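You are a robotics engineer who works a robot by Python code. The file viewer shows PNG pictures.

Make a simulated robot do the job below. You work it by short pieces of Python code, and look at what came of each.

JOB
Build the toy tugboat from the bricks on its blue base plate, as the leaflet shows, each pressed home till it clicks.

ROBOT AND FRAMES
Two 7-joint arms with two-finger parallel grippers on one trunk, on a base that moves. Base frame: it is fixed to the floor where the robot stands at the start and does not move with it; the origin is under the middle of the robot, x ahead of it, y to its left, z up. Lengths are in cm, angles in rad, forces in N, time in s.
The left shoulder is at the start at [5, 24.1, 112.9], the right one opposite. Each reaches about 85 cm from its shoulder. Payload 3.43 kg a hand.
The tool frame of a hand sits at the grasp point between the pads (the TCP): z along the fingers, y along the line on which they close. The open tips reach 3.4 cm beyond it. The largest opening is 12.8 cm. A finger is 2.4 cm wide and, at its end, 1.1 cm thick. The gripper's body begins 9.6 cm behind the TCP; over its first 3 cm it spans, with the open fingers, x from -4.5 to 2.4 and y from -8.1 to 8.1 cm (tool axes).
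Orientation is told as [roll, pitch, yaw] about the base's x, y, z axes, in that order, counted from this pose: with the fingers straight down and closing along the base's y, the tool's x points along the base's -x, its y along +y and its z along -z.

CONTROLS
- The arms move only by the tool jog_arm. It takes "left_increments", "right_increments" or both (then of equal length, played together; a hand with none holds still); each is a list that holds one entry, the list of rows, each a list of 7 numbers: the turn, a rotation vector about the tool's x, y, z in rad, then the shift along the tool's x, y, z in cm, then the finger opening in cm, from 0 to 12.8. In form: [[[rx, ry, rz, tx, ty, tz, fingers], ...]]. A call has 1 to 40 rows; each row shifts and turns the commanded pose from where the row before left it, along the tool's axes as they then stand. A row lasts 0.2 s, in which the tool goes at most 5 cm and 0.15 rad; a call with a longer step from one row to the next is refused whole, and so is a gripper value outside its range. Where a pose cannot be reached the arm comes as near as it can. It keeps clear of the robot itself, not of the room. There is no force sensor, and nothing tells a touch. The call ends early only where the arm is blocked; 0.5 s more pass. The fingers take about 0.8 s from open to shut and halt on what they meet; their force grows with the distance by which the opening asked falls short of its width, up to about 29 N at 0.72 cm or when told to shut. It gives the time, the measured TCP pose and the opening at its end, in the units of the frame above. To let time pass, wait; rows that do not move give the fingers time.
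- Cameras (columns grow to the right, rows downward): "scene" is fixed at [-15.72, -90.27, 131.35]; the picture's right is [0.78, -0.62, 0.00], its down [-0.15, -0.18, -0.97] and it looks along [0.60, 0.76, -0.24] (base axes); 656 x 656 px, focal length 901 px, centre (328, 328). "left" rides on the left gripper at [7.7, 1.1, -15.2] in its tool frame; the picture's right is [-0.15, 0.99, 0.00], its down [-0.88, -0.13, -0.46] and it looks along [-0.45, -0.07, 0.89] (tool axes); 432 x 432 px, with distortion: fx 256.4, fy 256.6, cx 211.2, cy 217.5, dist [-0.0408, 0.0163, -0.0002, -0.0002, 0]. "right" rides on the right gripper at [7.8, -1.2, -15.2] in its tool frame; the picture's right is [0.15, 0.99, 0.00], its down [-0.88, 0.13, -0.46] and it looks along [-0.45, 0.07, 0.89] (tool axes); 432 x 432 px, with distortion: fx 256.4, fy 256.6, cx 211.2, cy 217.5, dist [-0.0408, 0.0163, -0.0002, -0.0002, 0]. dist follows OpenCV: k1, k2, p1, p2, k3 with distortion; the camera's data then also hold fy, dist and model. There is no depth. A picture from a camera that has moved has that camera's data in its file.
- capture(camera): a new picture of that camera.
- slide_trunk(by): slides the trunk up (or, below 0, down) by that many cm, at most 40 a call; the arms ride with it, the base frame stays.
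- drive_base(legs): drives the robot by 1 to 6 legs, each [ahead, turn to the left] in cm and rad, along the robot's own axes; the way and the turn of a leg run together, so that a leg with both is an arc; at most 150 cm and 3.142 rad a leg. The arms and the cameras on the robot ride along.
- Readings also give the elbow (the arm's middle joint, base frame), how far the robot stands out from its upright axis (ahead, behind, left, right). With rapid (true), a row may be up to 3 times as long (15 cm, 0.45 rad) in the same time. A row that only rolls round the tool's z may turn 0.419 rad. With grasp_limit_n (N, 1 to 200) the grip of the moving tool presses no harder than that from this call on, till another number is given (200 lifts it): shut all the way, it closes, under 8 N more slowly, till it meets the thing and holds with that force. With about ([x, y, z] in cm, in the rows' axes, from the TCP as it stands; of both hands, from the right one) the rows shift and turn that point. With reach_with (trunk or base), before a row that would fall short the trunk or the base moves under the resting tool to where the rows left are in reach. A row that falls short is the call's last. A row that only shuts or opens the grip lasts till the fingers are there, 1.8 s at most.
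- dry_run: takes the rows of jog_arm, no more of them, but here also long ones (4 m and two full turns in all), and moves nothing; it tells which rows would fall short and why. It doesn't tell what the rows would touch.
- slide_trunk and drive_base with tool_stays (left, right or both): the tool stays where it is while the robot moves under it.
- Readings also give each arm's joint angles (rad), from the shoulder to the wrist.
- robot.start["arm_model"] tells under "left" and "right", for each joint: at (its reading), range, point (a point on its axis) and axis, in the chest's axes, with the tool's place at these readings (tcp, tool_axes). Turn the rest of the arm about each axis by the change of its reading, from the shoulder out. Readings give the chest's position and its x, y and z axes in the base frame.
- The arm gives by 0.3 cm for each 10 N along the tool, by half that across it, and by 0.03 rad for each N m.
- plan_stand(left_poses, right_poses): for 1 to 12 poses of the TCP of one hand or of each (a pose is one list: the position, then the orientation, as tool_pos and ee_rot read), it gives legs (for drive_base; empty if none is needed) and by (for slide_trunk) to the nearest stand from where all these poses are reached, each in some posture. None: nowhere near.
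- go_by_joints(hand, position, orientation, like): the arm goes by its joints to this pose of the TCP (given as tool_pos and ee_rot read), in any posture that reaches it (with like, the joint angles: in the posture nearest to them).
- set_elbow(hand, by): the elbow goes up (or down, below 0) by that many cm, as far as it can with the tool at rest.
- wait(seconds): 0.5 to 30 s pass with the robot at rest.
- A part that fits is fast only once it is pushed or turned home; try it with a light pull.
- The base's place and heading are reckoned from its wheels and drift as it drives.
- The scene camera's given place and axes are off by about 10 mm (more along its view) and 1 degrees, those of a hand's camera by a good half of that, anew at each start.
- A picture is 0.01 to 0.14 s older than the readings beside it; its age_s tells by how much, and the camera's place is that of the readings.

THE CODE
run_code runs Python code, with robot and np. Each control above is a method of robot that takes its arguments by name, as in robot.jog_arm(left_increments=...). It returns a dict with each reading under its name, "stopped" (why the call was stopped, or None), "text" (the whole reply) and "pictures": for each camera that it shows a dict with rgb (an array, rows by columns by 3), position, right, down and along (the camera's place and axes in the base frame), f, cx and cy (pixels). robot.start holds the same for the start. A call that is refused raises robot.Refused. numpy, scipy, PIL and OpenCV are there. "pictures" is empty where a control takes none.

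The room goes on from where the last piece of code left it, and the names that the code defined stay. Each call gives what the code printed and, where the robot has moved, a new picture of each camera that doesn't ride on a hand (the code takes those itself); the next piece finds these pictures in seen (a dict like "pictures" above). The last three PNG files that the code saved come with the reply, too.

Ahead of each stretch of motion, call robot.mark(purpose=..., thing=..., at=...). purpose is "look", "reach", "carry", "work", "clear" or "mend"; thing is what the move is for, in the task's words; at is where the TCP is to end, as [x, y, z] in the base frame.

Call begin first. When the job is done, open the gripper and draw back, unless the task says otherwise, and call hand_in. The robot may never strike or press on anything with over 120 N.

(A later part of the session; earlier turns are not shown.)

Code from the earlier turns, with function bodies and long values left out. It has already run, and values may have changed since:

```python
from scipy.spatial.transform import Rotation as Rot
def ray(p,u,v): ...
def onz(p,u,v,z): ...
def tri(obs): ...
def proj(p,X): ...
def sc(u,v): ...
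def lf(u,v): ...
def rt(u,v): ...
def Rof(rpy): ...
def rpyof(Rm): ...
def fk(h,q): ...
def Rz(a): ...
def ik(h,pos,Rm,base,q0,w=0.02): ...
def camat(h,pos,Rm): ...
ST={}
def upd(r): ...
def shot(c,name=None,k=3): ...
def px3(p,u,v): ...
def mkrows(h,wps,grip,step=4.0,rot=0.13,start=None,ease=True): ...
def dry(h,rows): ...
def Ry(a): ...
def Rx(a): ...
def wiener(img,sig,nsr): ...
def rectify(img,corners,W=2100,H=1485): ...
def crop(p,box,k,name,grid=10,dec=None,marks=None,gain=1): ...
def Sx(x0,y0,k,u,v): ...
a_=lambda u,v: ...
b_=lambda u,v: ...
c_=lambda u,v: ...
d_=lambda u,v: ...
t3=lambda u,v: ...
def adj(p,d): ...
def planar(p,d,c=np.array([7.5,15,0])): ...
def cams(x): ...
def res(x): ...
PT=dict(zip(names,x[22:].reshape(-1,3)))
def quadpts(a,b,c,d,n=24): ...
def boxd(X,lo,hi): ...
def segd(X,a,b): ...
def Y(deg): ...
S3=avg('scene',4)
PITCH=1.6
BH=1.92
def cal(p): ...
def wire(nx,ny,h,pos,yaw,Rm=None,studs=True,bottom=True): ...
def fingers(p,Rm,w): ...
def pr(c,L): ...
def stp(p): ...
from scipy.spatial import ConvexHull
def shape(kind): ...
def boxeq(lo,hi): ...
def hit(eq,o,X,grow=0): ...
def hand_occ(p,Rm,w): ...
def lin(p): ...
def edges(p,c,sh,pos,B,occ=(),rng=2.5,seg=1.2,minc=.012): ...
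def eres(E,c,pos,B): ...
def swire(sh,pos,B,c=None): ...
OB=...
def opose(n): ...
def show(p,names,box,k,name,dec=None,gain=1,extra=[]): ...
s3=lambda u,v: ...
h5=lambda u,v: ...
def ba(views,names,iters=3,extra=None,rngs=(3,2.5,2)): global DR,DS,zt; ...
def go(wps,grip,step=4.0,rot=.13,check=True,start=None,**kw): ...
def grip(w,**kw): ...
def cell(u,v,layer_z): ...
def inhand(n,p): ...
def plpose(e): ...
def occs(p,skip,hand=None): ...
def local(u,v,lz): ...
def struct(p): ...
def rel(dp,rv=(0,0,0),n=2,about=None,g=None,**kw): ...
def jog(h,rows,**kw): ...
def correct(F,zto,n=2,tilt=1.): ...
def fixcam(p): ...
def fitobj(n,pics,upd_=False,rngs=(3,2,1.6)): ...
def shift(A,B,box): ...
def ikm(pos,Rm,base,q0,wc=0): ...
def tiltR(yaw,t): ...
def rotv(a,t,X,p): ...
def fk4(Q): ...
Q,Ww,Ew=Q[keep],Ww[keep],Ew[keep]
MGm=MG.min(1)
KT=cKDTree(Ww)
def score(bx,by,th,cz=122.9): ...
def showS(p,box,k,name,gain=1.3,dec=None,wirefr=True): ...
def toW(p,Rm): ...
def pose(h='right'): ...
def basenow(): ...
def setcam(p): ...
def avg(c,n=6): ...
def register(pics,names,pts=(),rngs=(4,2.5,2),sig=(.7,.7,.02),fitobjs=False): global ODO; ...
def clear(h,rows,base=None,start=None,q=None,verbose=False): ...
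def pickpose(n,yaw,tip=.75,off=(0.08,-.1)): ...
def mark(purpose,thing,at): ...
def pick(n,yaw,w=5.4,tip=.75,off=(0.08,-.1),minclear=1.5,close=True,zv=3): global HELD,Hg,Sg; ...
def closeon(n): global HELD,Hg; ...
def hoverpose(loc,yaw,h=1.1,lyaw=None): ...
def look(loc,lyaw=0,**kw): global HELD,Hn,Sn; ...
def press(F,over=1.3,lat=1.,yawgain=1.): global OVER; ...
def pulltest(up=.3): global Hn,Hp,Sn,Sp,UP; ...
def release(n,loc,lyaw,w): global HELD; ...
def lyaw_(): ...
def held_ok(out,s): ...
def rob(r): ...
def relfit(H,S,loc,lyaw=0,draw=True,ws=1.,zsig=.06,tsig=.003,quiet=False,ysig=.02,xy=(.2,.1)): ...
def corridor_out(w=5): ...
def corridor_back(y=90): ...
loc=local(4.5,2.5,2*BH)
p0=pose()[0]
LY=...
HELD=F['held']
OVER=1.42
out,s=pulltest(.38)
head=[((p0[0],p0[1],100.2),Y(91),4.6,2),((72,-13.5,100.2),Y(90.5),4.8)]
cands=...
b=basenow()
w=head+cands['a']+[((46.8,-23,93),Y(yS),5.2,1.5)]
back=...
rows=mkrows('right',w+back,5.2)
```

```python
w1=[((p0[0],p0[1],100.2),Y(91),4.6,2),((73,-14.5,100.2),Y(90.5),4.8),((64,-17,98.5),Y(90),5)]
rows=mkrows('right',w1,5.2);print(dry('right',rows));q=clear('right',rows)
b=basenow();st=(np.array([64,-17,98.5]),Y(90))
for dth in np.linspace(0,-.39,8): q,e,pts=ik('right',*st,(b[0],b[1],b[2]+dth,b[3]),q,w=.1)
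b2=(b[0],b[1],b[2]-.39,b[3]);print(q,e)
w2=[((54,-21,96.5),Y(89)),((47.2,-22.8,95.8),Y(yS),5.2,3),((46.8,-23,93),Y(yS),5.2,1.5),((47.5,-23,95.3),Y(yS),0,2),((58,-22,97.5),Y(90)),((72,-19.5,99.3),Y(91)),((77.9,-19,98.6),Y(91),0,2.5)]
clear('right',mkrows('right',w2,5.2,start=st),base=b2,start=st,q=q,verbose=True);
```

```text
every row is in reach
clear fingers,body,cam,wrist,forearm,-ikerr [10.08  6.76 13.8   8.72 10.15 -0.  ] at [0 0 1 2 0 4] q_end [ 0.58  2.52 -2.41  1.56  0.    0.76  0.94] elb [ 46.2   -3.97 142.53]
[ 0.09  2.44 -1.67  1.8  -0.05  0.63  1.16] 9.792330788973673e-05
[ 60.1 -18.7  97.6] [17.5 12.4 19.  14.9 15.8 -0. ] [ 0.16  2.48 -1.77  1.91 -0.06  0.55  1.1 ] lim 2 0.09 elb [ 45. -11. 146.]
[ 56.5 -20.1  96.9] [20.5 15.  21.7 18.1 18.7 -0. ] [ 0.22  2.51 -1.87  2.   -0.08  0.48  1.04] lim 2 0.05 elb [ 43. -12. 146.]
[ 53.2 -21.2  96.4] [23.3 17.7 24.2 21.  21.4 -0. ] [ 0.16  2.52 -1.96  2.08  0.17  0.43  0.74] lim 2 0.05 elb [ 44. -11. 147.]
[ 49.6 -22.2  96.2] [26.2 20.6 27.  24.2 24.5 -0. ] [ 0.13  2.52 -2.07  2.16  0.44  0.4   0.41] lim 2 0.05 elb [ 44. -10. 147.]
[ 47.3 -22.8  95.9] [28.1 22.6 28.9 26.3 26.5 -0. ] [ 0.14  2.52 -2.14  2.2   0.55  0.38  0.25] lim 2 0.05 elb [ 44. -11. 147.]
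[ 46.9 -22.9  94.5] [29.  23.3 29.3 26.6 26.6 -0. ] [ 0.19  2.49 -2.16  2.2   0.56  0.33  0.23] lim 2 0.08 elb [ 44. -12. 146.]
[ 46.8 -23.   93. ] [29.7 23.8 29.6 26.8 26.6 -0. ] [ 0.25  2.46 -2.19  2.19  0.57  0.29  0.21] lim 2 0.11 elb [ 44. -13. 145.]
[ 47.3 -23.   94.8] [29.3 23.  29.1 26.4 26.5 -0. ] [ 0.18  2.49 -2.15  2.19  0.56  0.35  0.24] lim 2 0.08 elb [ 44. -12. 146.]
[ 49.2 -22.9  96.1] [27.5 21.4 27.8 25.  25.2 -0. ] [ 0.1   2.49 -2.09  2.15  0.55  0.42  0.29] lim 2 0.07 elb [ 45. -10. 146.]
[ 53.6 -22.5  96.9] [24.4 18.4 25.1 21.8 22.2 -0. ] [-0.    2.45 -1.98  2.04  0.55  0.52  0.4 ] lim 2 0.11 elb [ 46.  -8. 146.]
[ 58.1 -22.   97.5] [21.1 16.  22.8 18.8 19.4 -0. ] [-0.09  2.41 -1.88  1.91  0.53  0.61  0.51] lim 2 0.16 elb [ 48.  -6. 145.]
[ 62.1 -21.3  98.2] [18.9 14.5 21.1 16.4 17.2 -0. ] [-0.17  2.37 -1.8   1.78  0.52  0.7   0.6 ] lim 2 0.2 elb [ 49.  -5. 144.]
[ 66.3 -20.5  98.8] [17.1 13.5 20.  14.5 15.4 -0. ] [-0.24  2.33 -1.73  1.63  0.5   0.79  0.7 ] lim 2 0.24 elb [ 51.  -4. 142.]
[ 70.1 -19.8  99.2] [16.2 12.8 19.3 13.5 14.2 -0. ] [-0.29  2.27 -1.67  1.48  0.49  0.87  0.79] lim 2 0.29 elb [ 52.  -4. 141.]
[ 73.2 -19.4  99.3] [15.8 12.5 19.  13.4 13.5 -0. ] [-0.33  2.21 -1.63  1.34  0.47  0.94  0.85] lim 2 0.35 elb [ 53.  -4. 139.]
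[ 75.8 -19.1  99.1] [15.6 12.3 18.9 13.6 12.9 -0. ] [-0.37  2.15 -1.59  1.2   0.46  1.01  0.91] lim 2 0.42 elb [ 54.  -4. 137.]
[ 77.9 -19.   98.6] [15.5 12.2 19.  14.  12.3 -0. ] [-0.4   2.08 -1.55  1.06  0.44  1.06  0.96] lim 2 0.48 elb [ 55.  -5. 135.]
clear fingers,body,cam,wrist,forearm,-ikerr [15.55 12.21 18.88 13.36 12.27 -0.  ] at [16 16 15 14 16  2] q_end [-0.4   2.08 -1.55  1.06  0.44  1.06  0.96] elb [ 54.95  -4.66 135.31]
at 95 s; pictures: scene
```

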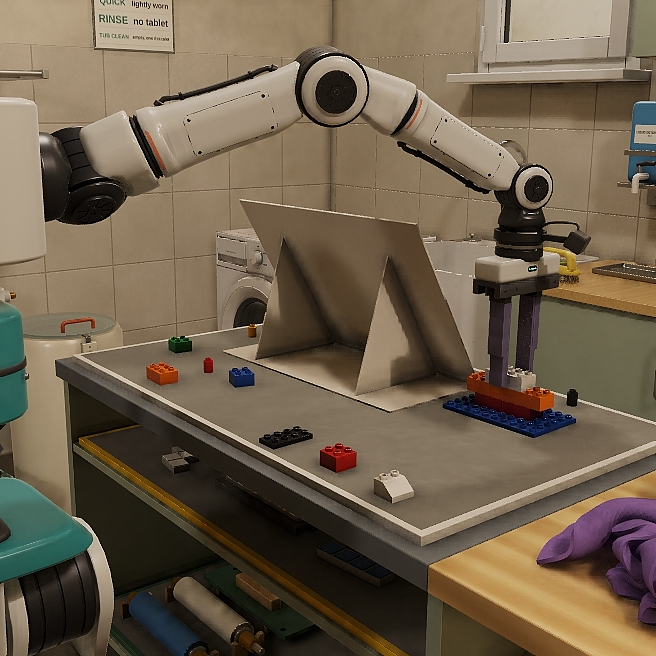

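```python
w1=[((p0[0],p0[1],100.2),Y(91),4.6,2),((73,-14.5,100.2),Y(90.5),4.8),((66,-16.5,98.8),Y(90),5.2)]
go(w1,5.2)
r=upd(robot.drive_base(legs=[[0,-.39]],tool_stays='right'));print(r['stopped'],ST['robot x, y, heading'],pose()[0],ST['right_joint angles'],ST['right_elbow'])
wps=[((55,-20.5,96.8),Y(89)),((47.6,-22.6,96),Y(yS),5.2,3)]
rows=mkrows('right',wps,5.2);print(dry('right',rows));clear('right',rows)
Hq=avg('right',4)
show(Hq,['plate','orB','red22','slope','blackp'],(0,0,432,300),3,'a',dec=(1,.01))
```

```text
t 96.5 [65.65, -17.43, 98.69] [-0.001, -0.003, 1.555] grip 5.18 elb [45.39, -6.77, 141.65] q [0.663, 2.545, -2.334, 1.494, -0.192, 0.805, 1.101]
   err [-0.07  0.06 -0.11] [ 3. -1.  5.] mrad
None [2.72, 5.28, 1.19] [ 66.39 -15.78  98.61] [0.173, 2.409, -1.625, 1.73, -0.227, 0.681, 1.333] [46.22, -10.91, 144.19]
every row is in reach
clear fingers,body,cam,wrist,forearm,-ikerr [15.2  10.59 17.21 12.67 13.72 -0.  ] at [0 0 0 0 0 2] q_end [ 0.14  2.52 -2.15  2.19  0.55  0.39  0.26] elb [ 43.68 -10.15 146.69]
at 100 s; pictures: scene, a.png
```

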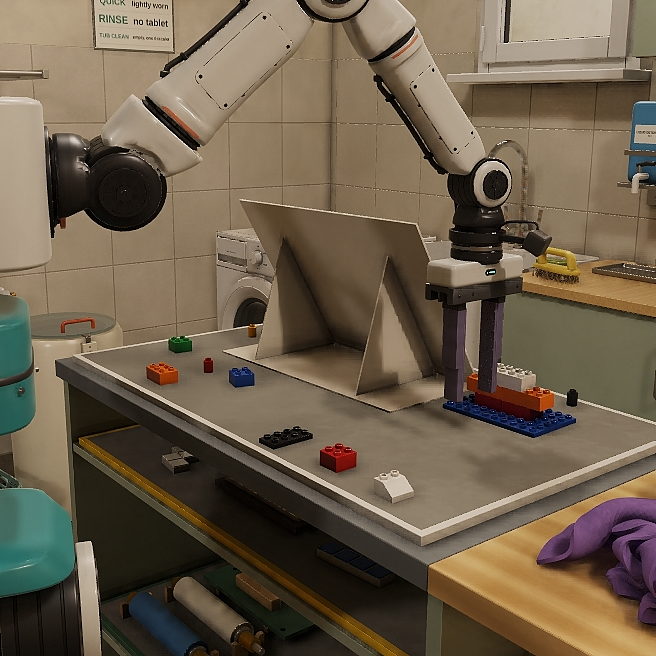

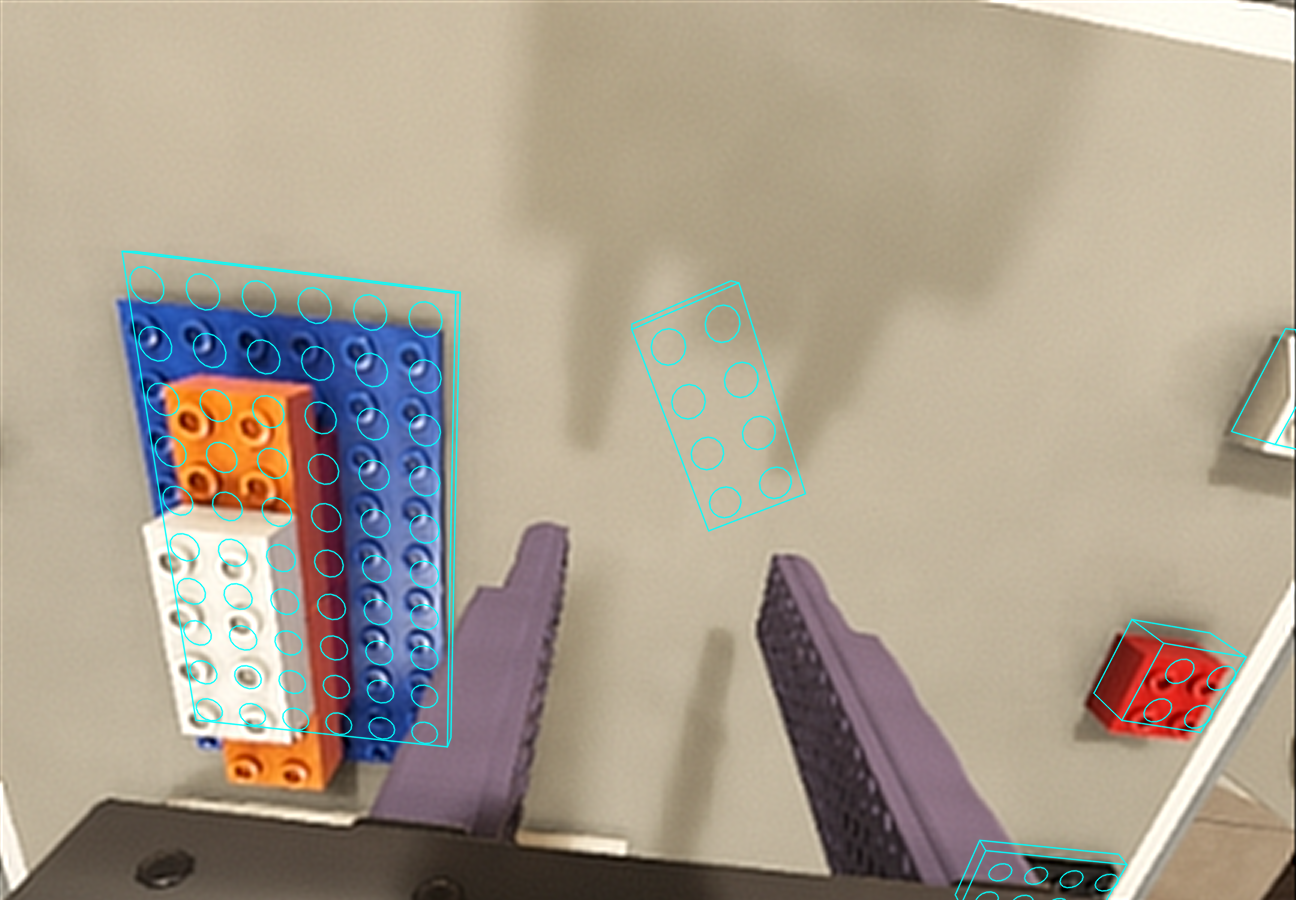

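```python
Sn=avg('scene',3);fitobj('plate',[Sn],True)
P0,B0=opose('plate')
register([Hq],['plate','red22'],[(Hq,P0+B0@[4.79,-7.99,.64],(118/3,300/3)),(Hq,P0+B0@[-4.79,-7.99,.5],(441/3,331/3))])
REG=[Hq]
go(wps,5.2)
Hn=avg('right',4);Sn=avg('scene',3)
fitobj('slope',[Hn]);fitobj('slope',[S3]);fitobj('red22',[Hn])
show(Hn,['slope','red22'],(150,100,300,280),6,'a',dec=(1,.01));showS(Sn,(435,350,585,445),7,'b');show(S3,['slope'],(365,460,425,510),14,'c')
```

```text
plate [ 77.99 -13.59] 1.67 [(41, 0.17)]
ODO [-0.0159, 0.1759, -0.0022] d [0.17, 0.478, -0.023] [('plate', 23, 0.42), ('red22', 21, 0.38)]
t 102.1 [47.57, -22.72, 96.33] [-0.002, 0.001, 1.545] grip 5.18 elb [41.71, -11.61, 147.03] q [0.202, 2.567, -2.129, 2.201, 0.321, 0.36, 0.45]
   err [-0.1  -0.05  0.33] [-1. -2.  3.] mrad
slope [ 46.79 -23.17] -2.05 [(9, 0.22)]
slope [ 46.85 -22.96] -2.47 [(16, 0.74)]
red22 [ 47.1  -12.85] 0.02 [(16, 0.39)]
at 102 s; pictures: scene, a.png, b.png, c.png
```

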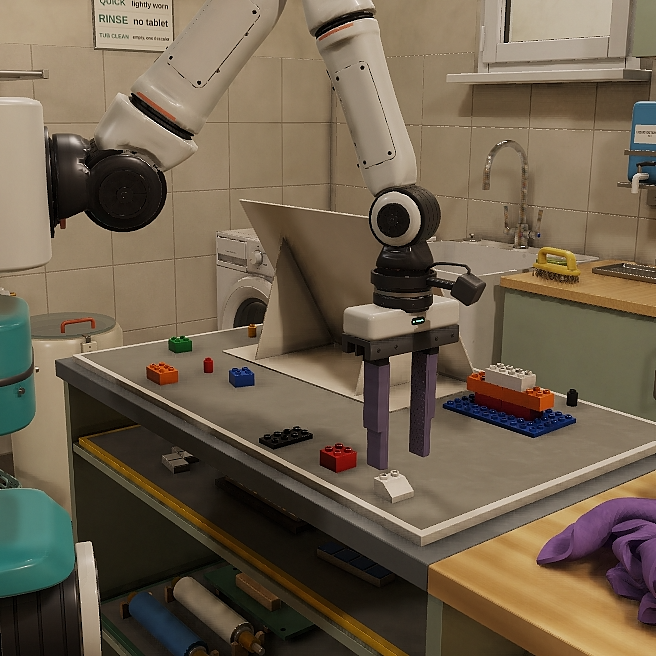

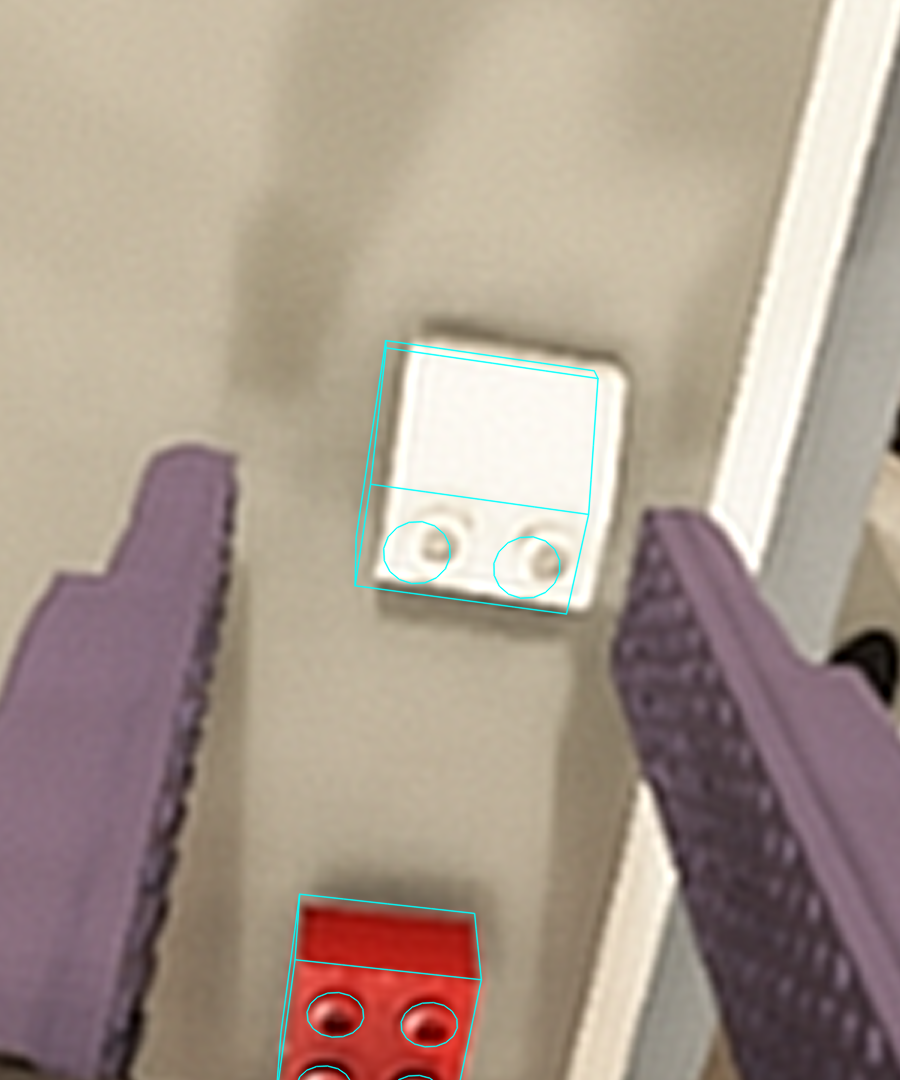

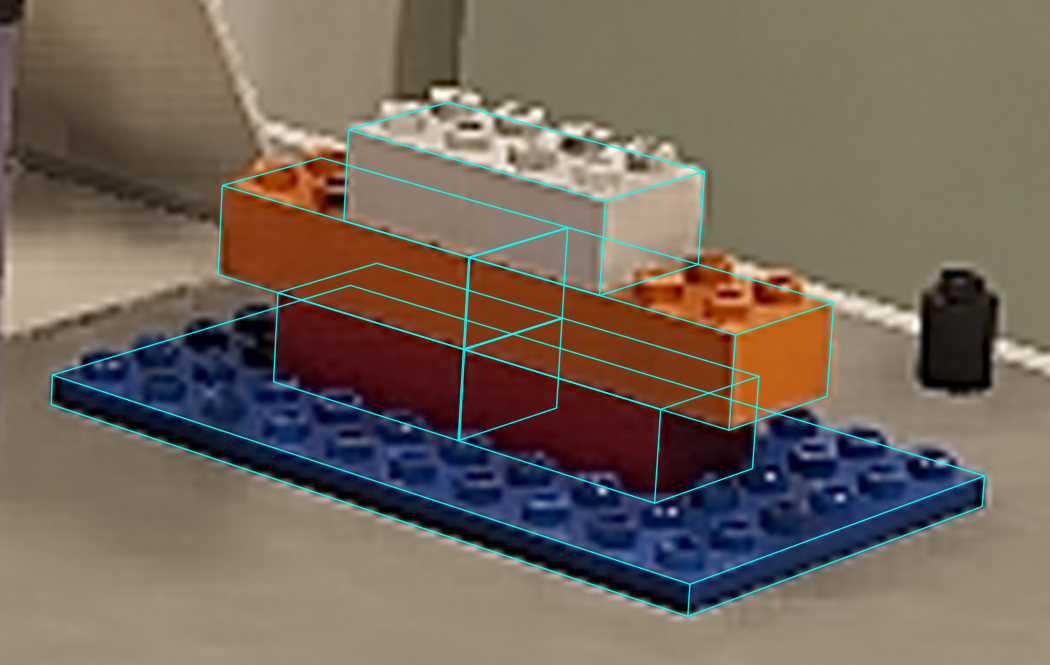

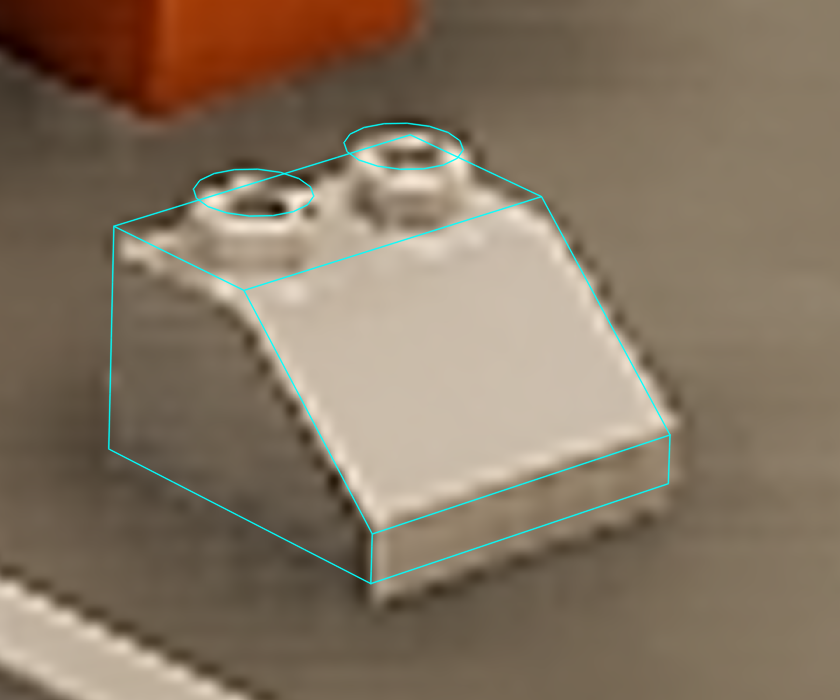

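```python
def shape_slope(lip):
    a=PITCH-.015;v=np.array([[s*a,y,z] for s in(-1,1) for y,z in[(-a,0),(a,0),(a,BH),(0,BH),(-a,lip)]])
    eq=np.unique(ConvexHull(v).equations.round(5),axis=0);on=np.abs(v@eq[:,:3].T+eq[:,3])<1e-3
    E=[(i,j,np.where(on[i]&on[j])[0]) for i in range(len(v)) for j in range(i) if (on[i]&on[j]).sum()==2]
    return dict(v=v,eq=eq,E=E,st=np.array([(-.8,.8),(.8,.8)]),h=BH,kind='slope')
SH=.4
OB['slope'][1:]=[46.45,-23.2,np.radians(-1.5)]
for lip in (.55,.64,.72):
    OB['slope'][0]=shape_slope(lip);print(lip);fitobj('slope',[Hn]);fitobj('slope',[S3])
OB['slope'][0]=shape_slope(.64);fitobj('slope',[Hn],True)
show(Hn,['slope'],(190,140,280,220),10,'a',dec=(1,.01));show(S3,['slope'],(365,460,425,510),14,'c')
```

```text
0.55
slope [ 46.43 -23.16] -2.19 [(17, 0.24)]
slope [ 46.68 -23.15] -2.74 [(18, 0.55)]
0.64
slope [ 46.44 -23.16] -2.05 [(17, 0.25)]
slope [ 46.59 -23.3 ] -2.9 [(20, 0.61)]
0.72
slope [ 46.44 -23.16] -1.89 [(17, 0.25)]
slope [ 46.52 -23.38] -3.04 [(19, 0.5)]
slope [ 46.44 -23.16] -2.05 [(17, 0.25)]
at 102 s; pictures: a.png, c.png
```

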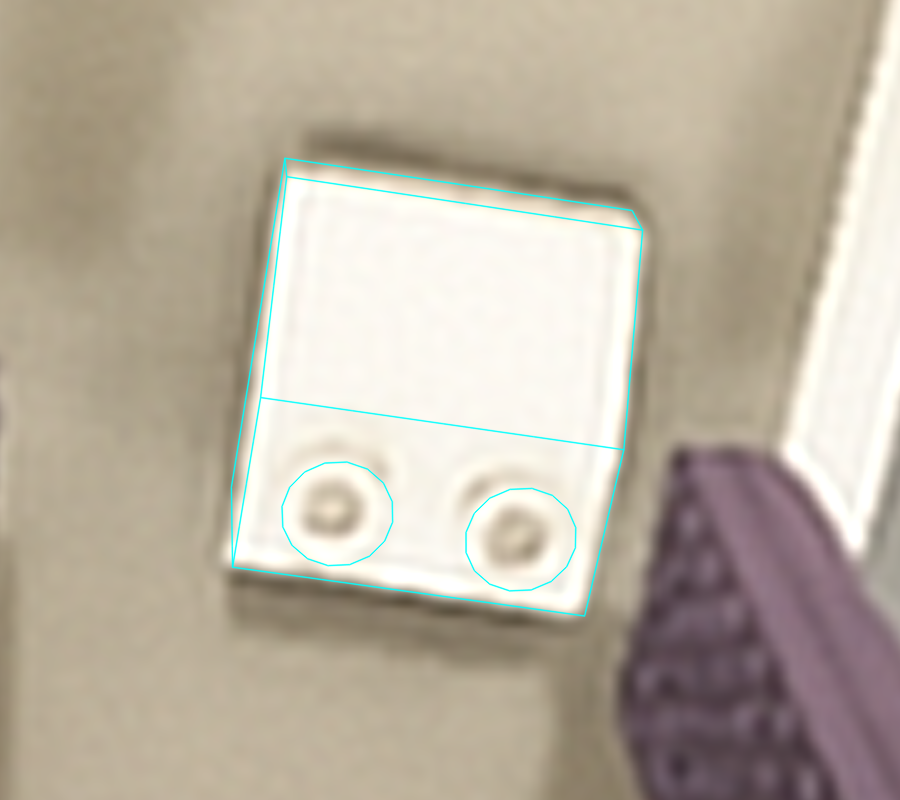

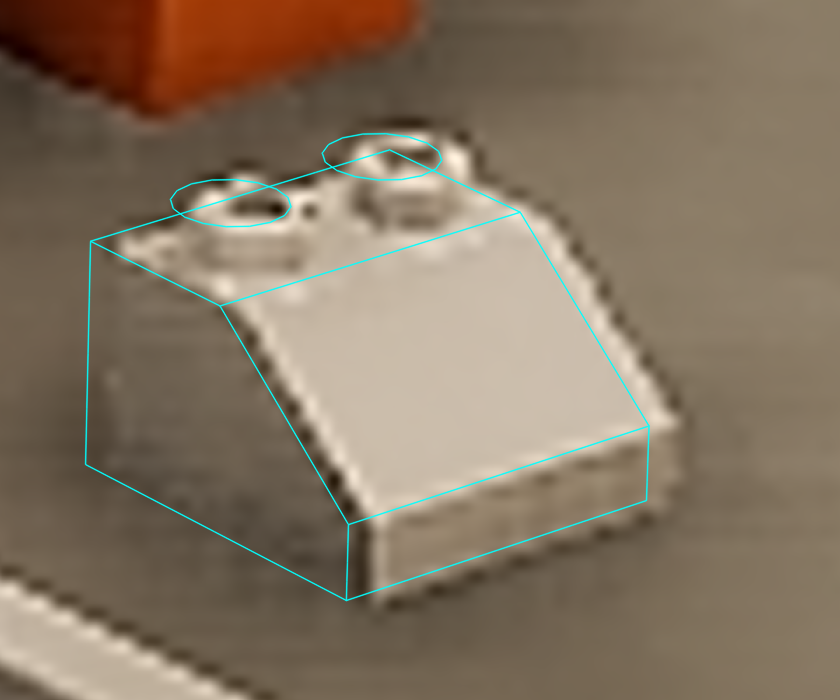

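```python
OB['slope'][0]=shape_slope(.7)
pick('slope',90+np.degrees(OB['slope'][3]),w=5.0,tip=.45,off=(.15,-.1),zv=2.6)
loc=local(7.5,2.5,2*BH);yP=np.degrees(OB['plate'][3]);BIAS=np.array([0,0,0.05])
ph,Rh=hoverpose(loc+[0,-.55,0],90+yP,1.2);p0=pose()[0]
wps=[((p0[0]+.7,p0[1],95),Y(89),0,2),((58,-22,97.5),Y(90)),((71,ph[1]-.5,99.2),Rh),(ph+[-2.5,-.1,.4],Rh,0,3),(ph,Rh,0,2.5)]
rows=mkrows('right',wps,0);print(dry('right',rows));clear('right',rows);print(ph)
if 2.9<ST['right_grip_width']<3.2:
    mark('carry','white slope brick',ph-[0,-.55,1.2])
    go(wps,0)
    if np.linalg.norm(pose()[0]-ph)<1.5:
        LY=lyaw_();print(LY);F=look(loc,LY)
```

```text
clear fingers,body,cam,wrist,forearm,-ikerr [29.19 23.56 29.74 27.12 26.95 -0.  ] at [0 0 0 0 2 0] q_end [ 0.27  2.46 -2.2   2.19  0.54  0.27  0.22] elb [ 43.56 -13.62 144.88]
t 103.4 [46.51, -22.96, 92.57] [0.004, 0.005, 1.535] grip 4.95 elb [42.91, -14.61, 145.09] q [0.318, 2.487, -2.194, 2.197, 0.326, 0.244, 0.424]
   err [ 0.1   0.12 -0.28] [-5.  4. -2.] mrad
slope [ 46.53 -23.22] -2.53 [(17, 0.28)]
in hand before closing [ 0.23 -0.13  3.66]
t 104.0 [46.5, -22.99, 92.58] [0.004, 0.005, 1.535] grip 3.1 elb [42.91, -14.61, 145.09] q [0.318, 2.487, -2.194, 2.197, 0.325, 0.244, 0.424]
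squared by 0.37
every row is in reach
clear fingers,body,cam,wrist,forearm,-ikerr [15.29 12.   18.57 12.95 12.28 -0.  ] at [9 9 8 7 9 0] q_end [-0.34  2.08 -1.53  1.06  0.35  1.04  1.  ] elb [ 54.76  -5.4  135.55]
[ 78.04 -18.71  98.35]
t 106.5 [78.01, -18.76, 98.33] [-0.001, -0.004, 1.597] grip 3.09 elb [54.75, -6.04, 136.05] q [-0.284, 2.082, -1.534, 1.066, 0.298, 1.033, 1.025]
   err [-0.09 -0.04 -0.02] [ 4. -1. -5.] mrad
-0.0
offset [-0.012 -0.564  1.131] rot deg [ 0.55 -0.28 -0.53] | cam [ 0.129  0.045 -0.01 ] [-0.2  0.6  0.7] inhand d [-0.035  0.     0.058] [ 0.  -0.1  4.8] bias [-0.07 -0.18]
   edges [(19, 0.24), (0, None), (0, None), (3, 0.03), (1, 0.3), (6, 0.22)] held 15 0.26 scene 14 0.48
at 106 s; pictures: scene, g.png, fit.png
```

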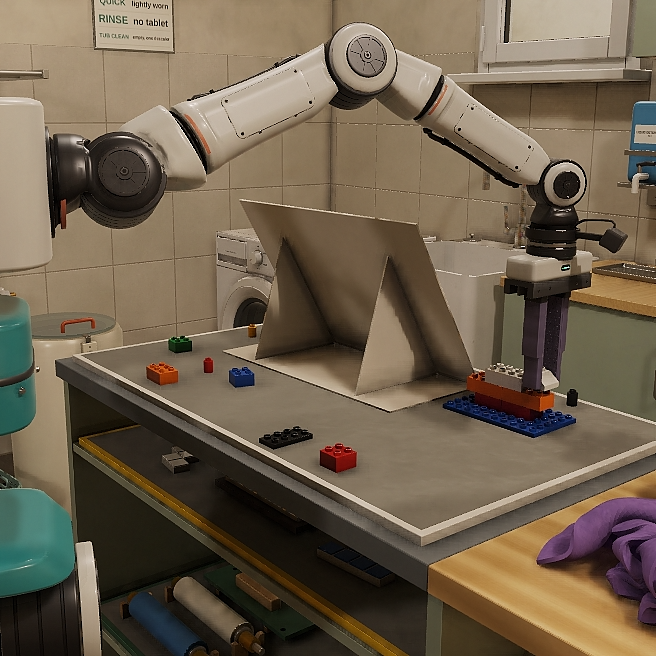

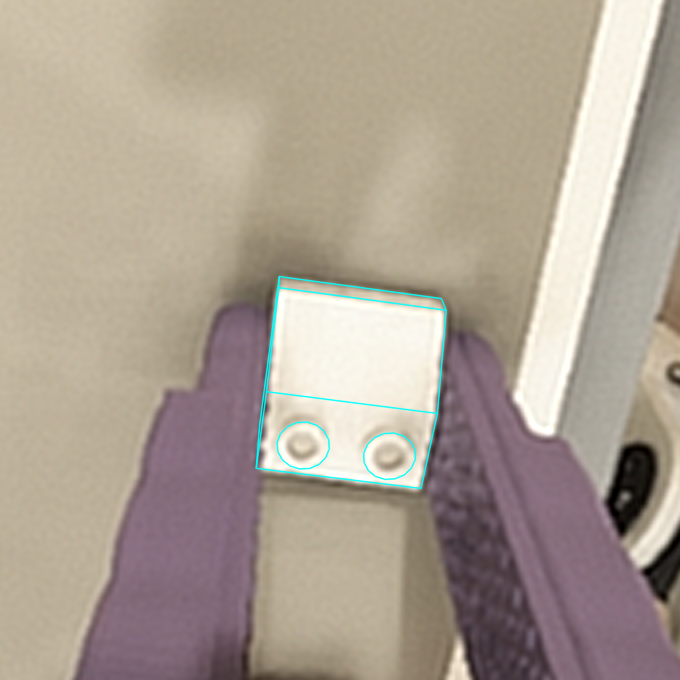

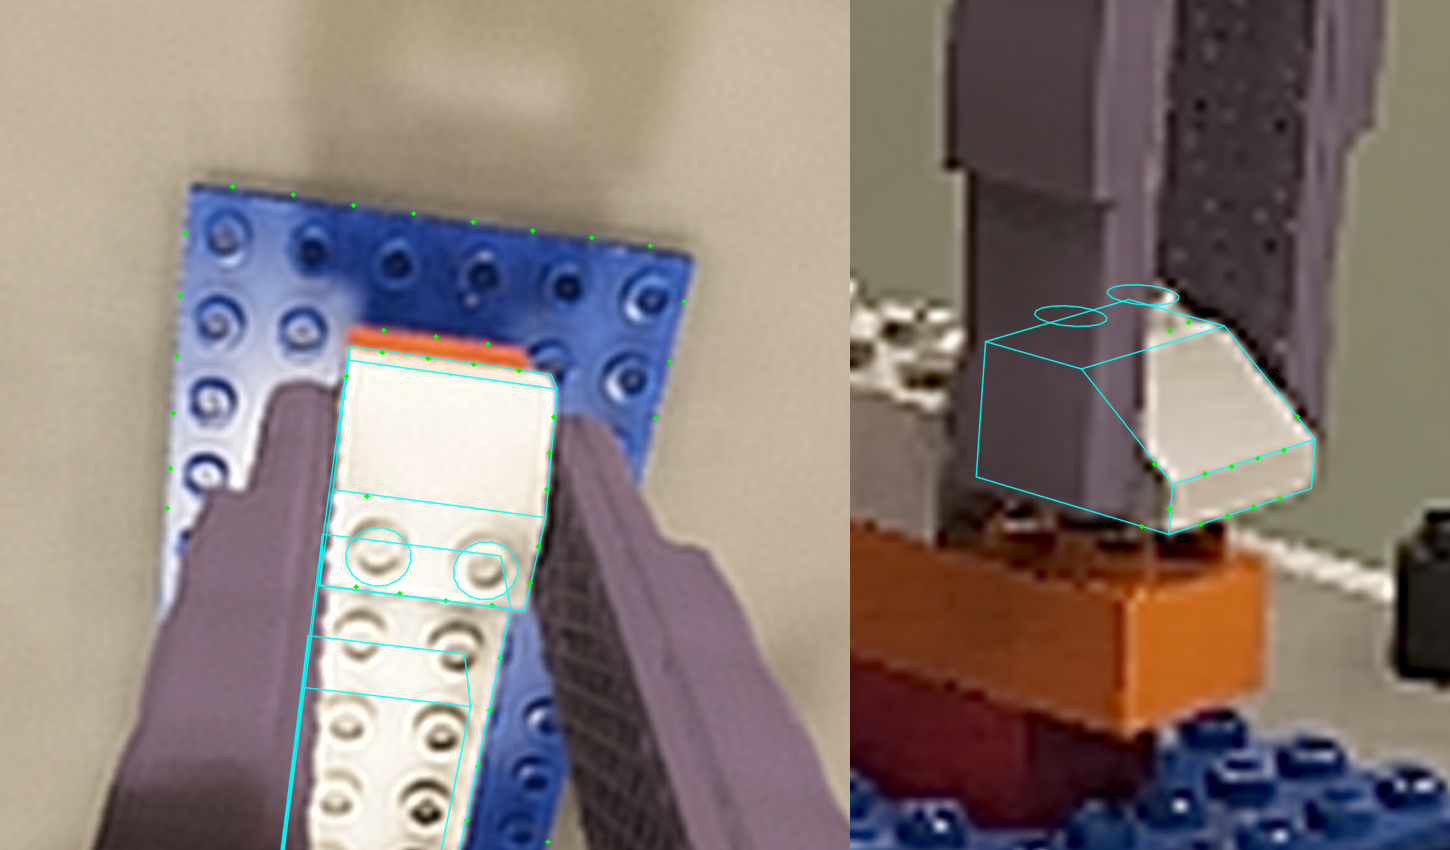

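```python
def touch(F,zc=.25,tilt=.7,dxy=(0,0)):
    global OVER,HELD
    HELD=F['held'];B0=opose('plate')[1];p,Rm=pose();rv=-B0@(F['rv']*[tilt,tilt,1]);dR=Rot.from_rotvec(rv).as_matrix()
    dp=-B0@(F['d']-[dxy[0],dxy[1],zc])+(dR-np.eye(3))@(-Rm@F['held'][1]);zl=dp[2]
    z1=min(0,zl+.5)
    rows=[[*map(float,Rm.T@rv/2),*map(float,Rm.T@[dp[0]/2,dp[1]/2,z1/2]),0]]*2+[[0,0,0,*map(float,Rm.T@[0,0,(zl-z1)/2]),0]]*2
    jog('right',rows);OVER=.42-zc
def slide(F,gain=1.4):
    B0=opose('plate')[1];p,Rm=pose();d=-B0@(F['d']*[gain,gain,0]);rv=Rm.T@np.array([0,0,-F['rv'][2]*.7])
    jog('right',[[*map(float,rv/2),*map(float,Rm.T@d/2),0]]*2)
def push(F,over):
    global OVER
    p,Rm=pose();dz=F['d'][2]-.04+over-OVER;n=int(np.ceil(dz/.4));jog('right',[[0,0,0,*map(float,Rm.T@[0,0,-dz/n]),0]]*n);OVER=over
    print('   sank',round(p[2]-pose()[0][2],2),'expected',round(F['d'][2],2))
touch(F)
F=look(loc,LY);fitobj('plate',[Sn]);
```

```text
t 107.8 [78.08, -18.24, 97.62] [0.006, 0.002, 1.612] grip 3.09 elb [54.87, -5.87, 135.37] q [-0.304, 2.075, -1.501, 1.073, 0.281, 1.014, 1.03]
offset [0.013 0.007 0.421] rot deg [0.18 0.04 0.74] | cam [0.065 0.065 0.013] [-0.1  0.4  6.1] inhand d [-0.041  0.004  0.036] [-0.1  0.1 -1.5] bias [-0.07 -0.11]
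   edges [(19, 0.17), (0, None), (0, None), (5, 0.16), (1, 0.33), (6, 0.27)] held 17 0.17 scene 13 0.42
plate [ 78.   -13.58] 1.68 [(41, 0.18)]
at 108 s; pictures: scene, fit.png
```

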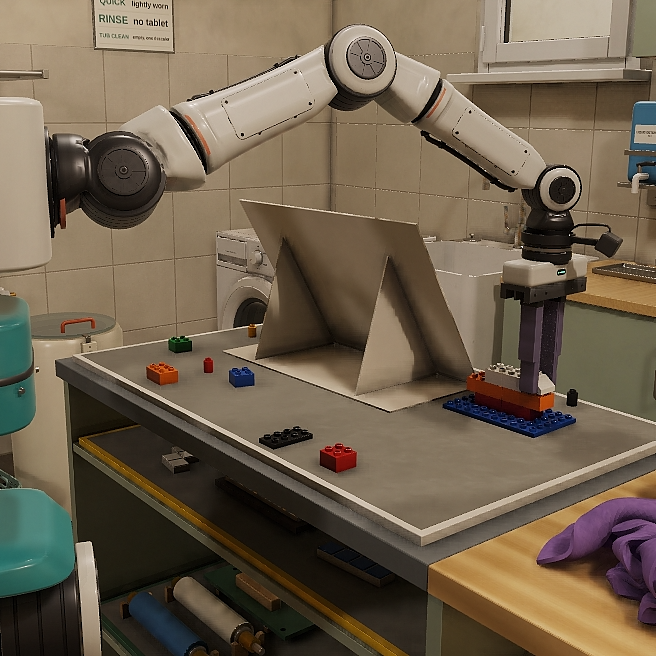

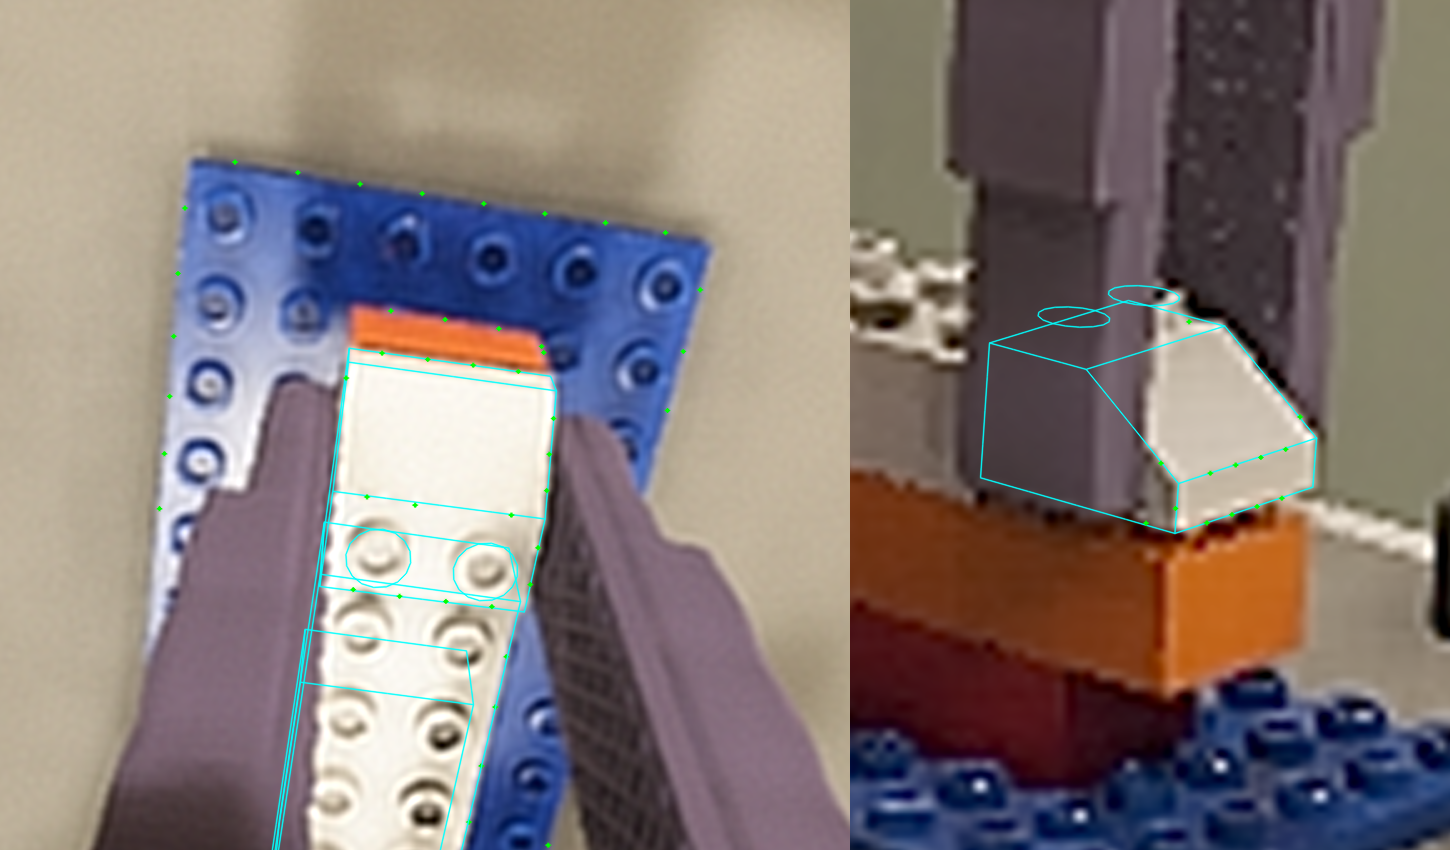

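```python
mark('work','white slope brick',pose()[0]-[0,0,.4])
HELD=F['held'];push(F,1.0)
F=look(loc,LY,zsig=.1);fitobj('plate',[Sn]);
```

```text
t 108.8 [78.07, -18.29, 97.24] [0.002, 0.007, 1.609] grip 3.09 elb [54.86, -6.26, 134.88] q [-0.311, 2.061, -1.491, 1.066, 0.278, 1.004, 1.037]
   sank 0.38 expected 0.42
offset [ 0.    -0.036  0.044] rot deg [-0.1  -0.19  0.31] | cam [0.046 0.091 0.077] [-0.2  0.2  0.7] inhand d [0.022 0.006 0.046] [ 0.3  0.  -0.9] bias [-0.   -0.13]
   edges [(19, 0.11), (0, None), (0, None), (3, 0.12), (0, None), (6, 0.71)] held 17 0.34 scene 12 0.35
plate [ 77.99 -13.58] 1.75 [(41, 0.17)]
at 109 s; pictures: scene, fit.png
```

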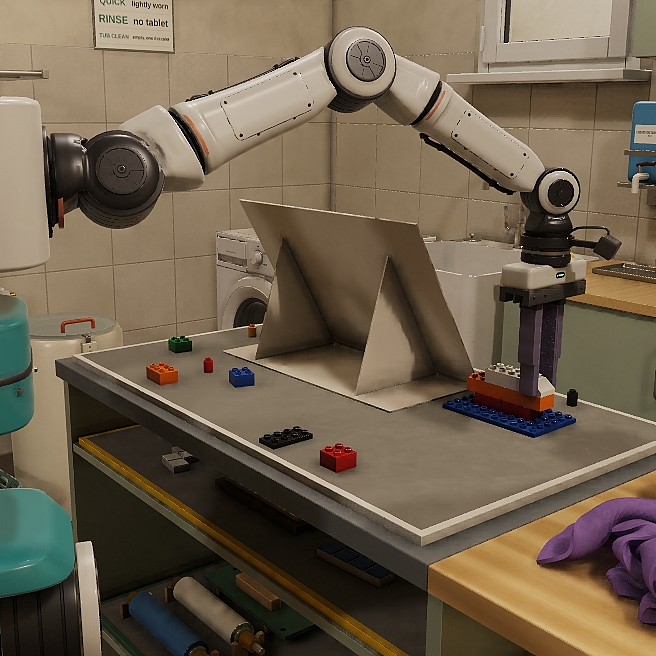

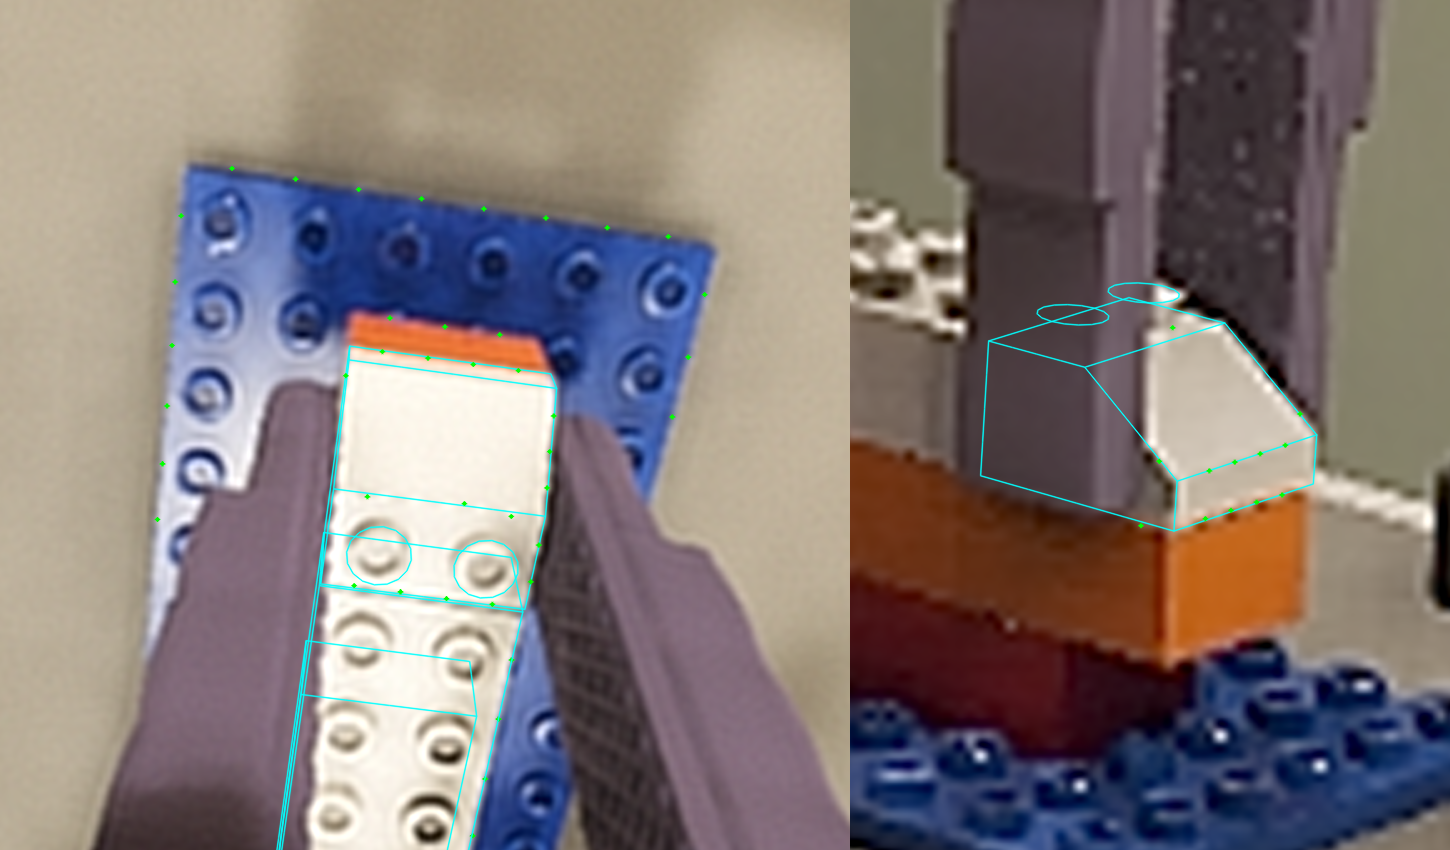

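```python
out,s=pulltest(.38)
if held_ok(out,s):
    mark('clear','white slope brick',pose()[0]+[0,0,3])
    UP=.25;release('slope',loc,LY,4.6)
    p0=pose()[0]
    wps=[((p0[0],p0[1],100.2),Y(91),4.6,2),((72,-17.5,100.2),Y(86),4.4),((58.3,-14,95.9),Y(68),4.4)]
    rows=mkrows('right',wps,4.4);clear('right',rows)
    mark('reach','green 2x2 brick',[59.4,45,93.1])
    go(wps,4.4)
    Sn=avg('scene',3);fitobj('plate',[Sn],True);showS(Sn,(435,350,585,445),7,'b')
    if np.linalg.norm(pose()[0]-wps[-1][0])<1:
        r=upd(robot.drive_base(legs=[[0,.385]]));print(r['stopped'],ST['robot x, y, heading'],pose()[0])
        Hq=avg('right',4)
        show(Hq,['blackp','blue','red22'],(0,0,432,300),3,'a',dec=(1,.01),extra=[proj(cal(Hq),PT[k])[0] for k in('baseFR','supR')])
```

```text
t 109.7 [77.94, -18.14, 97.66] [0.006, 0.004, 1.614] grip 3.09 elb [54.76, -6.22, 135.6] q [-0.302, 2.08, -1.501, 1.08, 0.279, 1.011, 1.031]
hand rose 0.42 plate corners in scene px [(array([-2.18, -0.4 ], dtype=float32), 0.879), (array([-0.33, -2.79], dtype=float32), 0.948), (array([-0.07, -0.06], dtype=float32), 0.893)]
plate in hand picture (array([ 0.11, -0.21], dtype=float32), 0.946)
t 110.5 [77.89, -18.07, 97.52] [0.006, 0.006, 1.614] grip 4.56 elb [54.64, -5.93, 135.49] q [-0.304, 2.077, -1.499, 1.079, 0.279, 1.007, 1.031]
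clear fingers,body,cam,wrist,forearm,-ikerr [13.81  9.96 16.33 10.59 12.17 -0.  ] at [3 4 4 4 5 2] q_end [-0.19  2.47 -1.62  2.07  0.5   0.46  1.08] elb [ 47.96  -3.09 145.55]
t 112.5 [58.2, -13.99, 95.71] [-0.006, -0.005, 1.186] grip 4.36 elb [48.48, -3.19, 145.6] q [-0.18, 2.466, -1.62, 2.075, 0.52, 0.445, 1.061]
   err [-0.15  0.06 -0.19] [ 2. -7. -3.] mrad
plate [ 77.95 -13.57] 2.07 [(41, 0.15)]
None [2.38, 5.4, 1.559] [61.52  7.37 95.62]
at 114 s; pictures: scene, b.png, a.png
```

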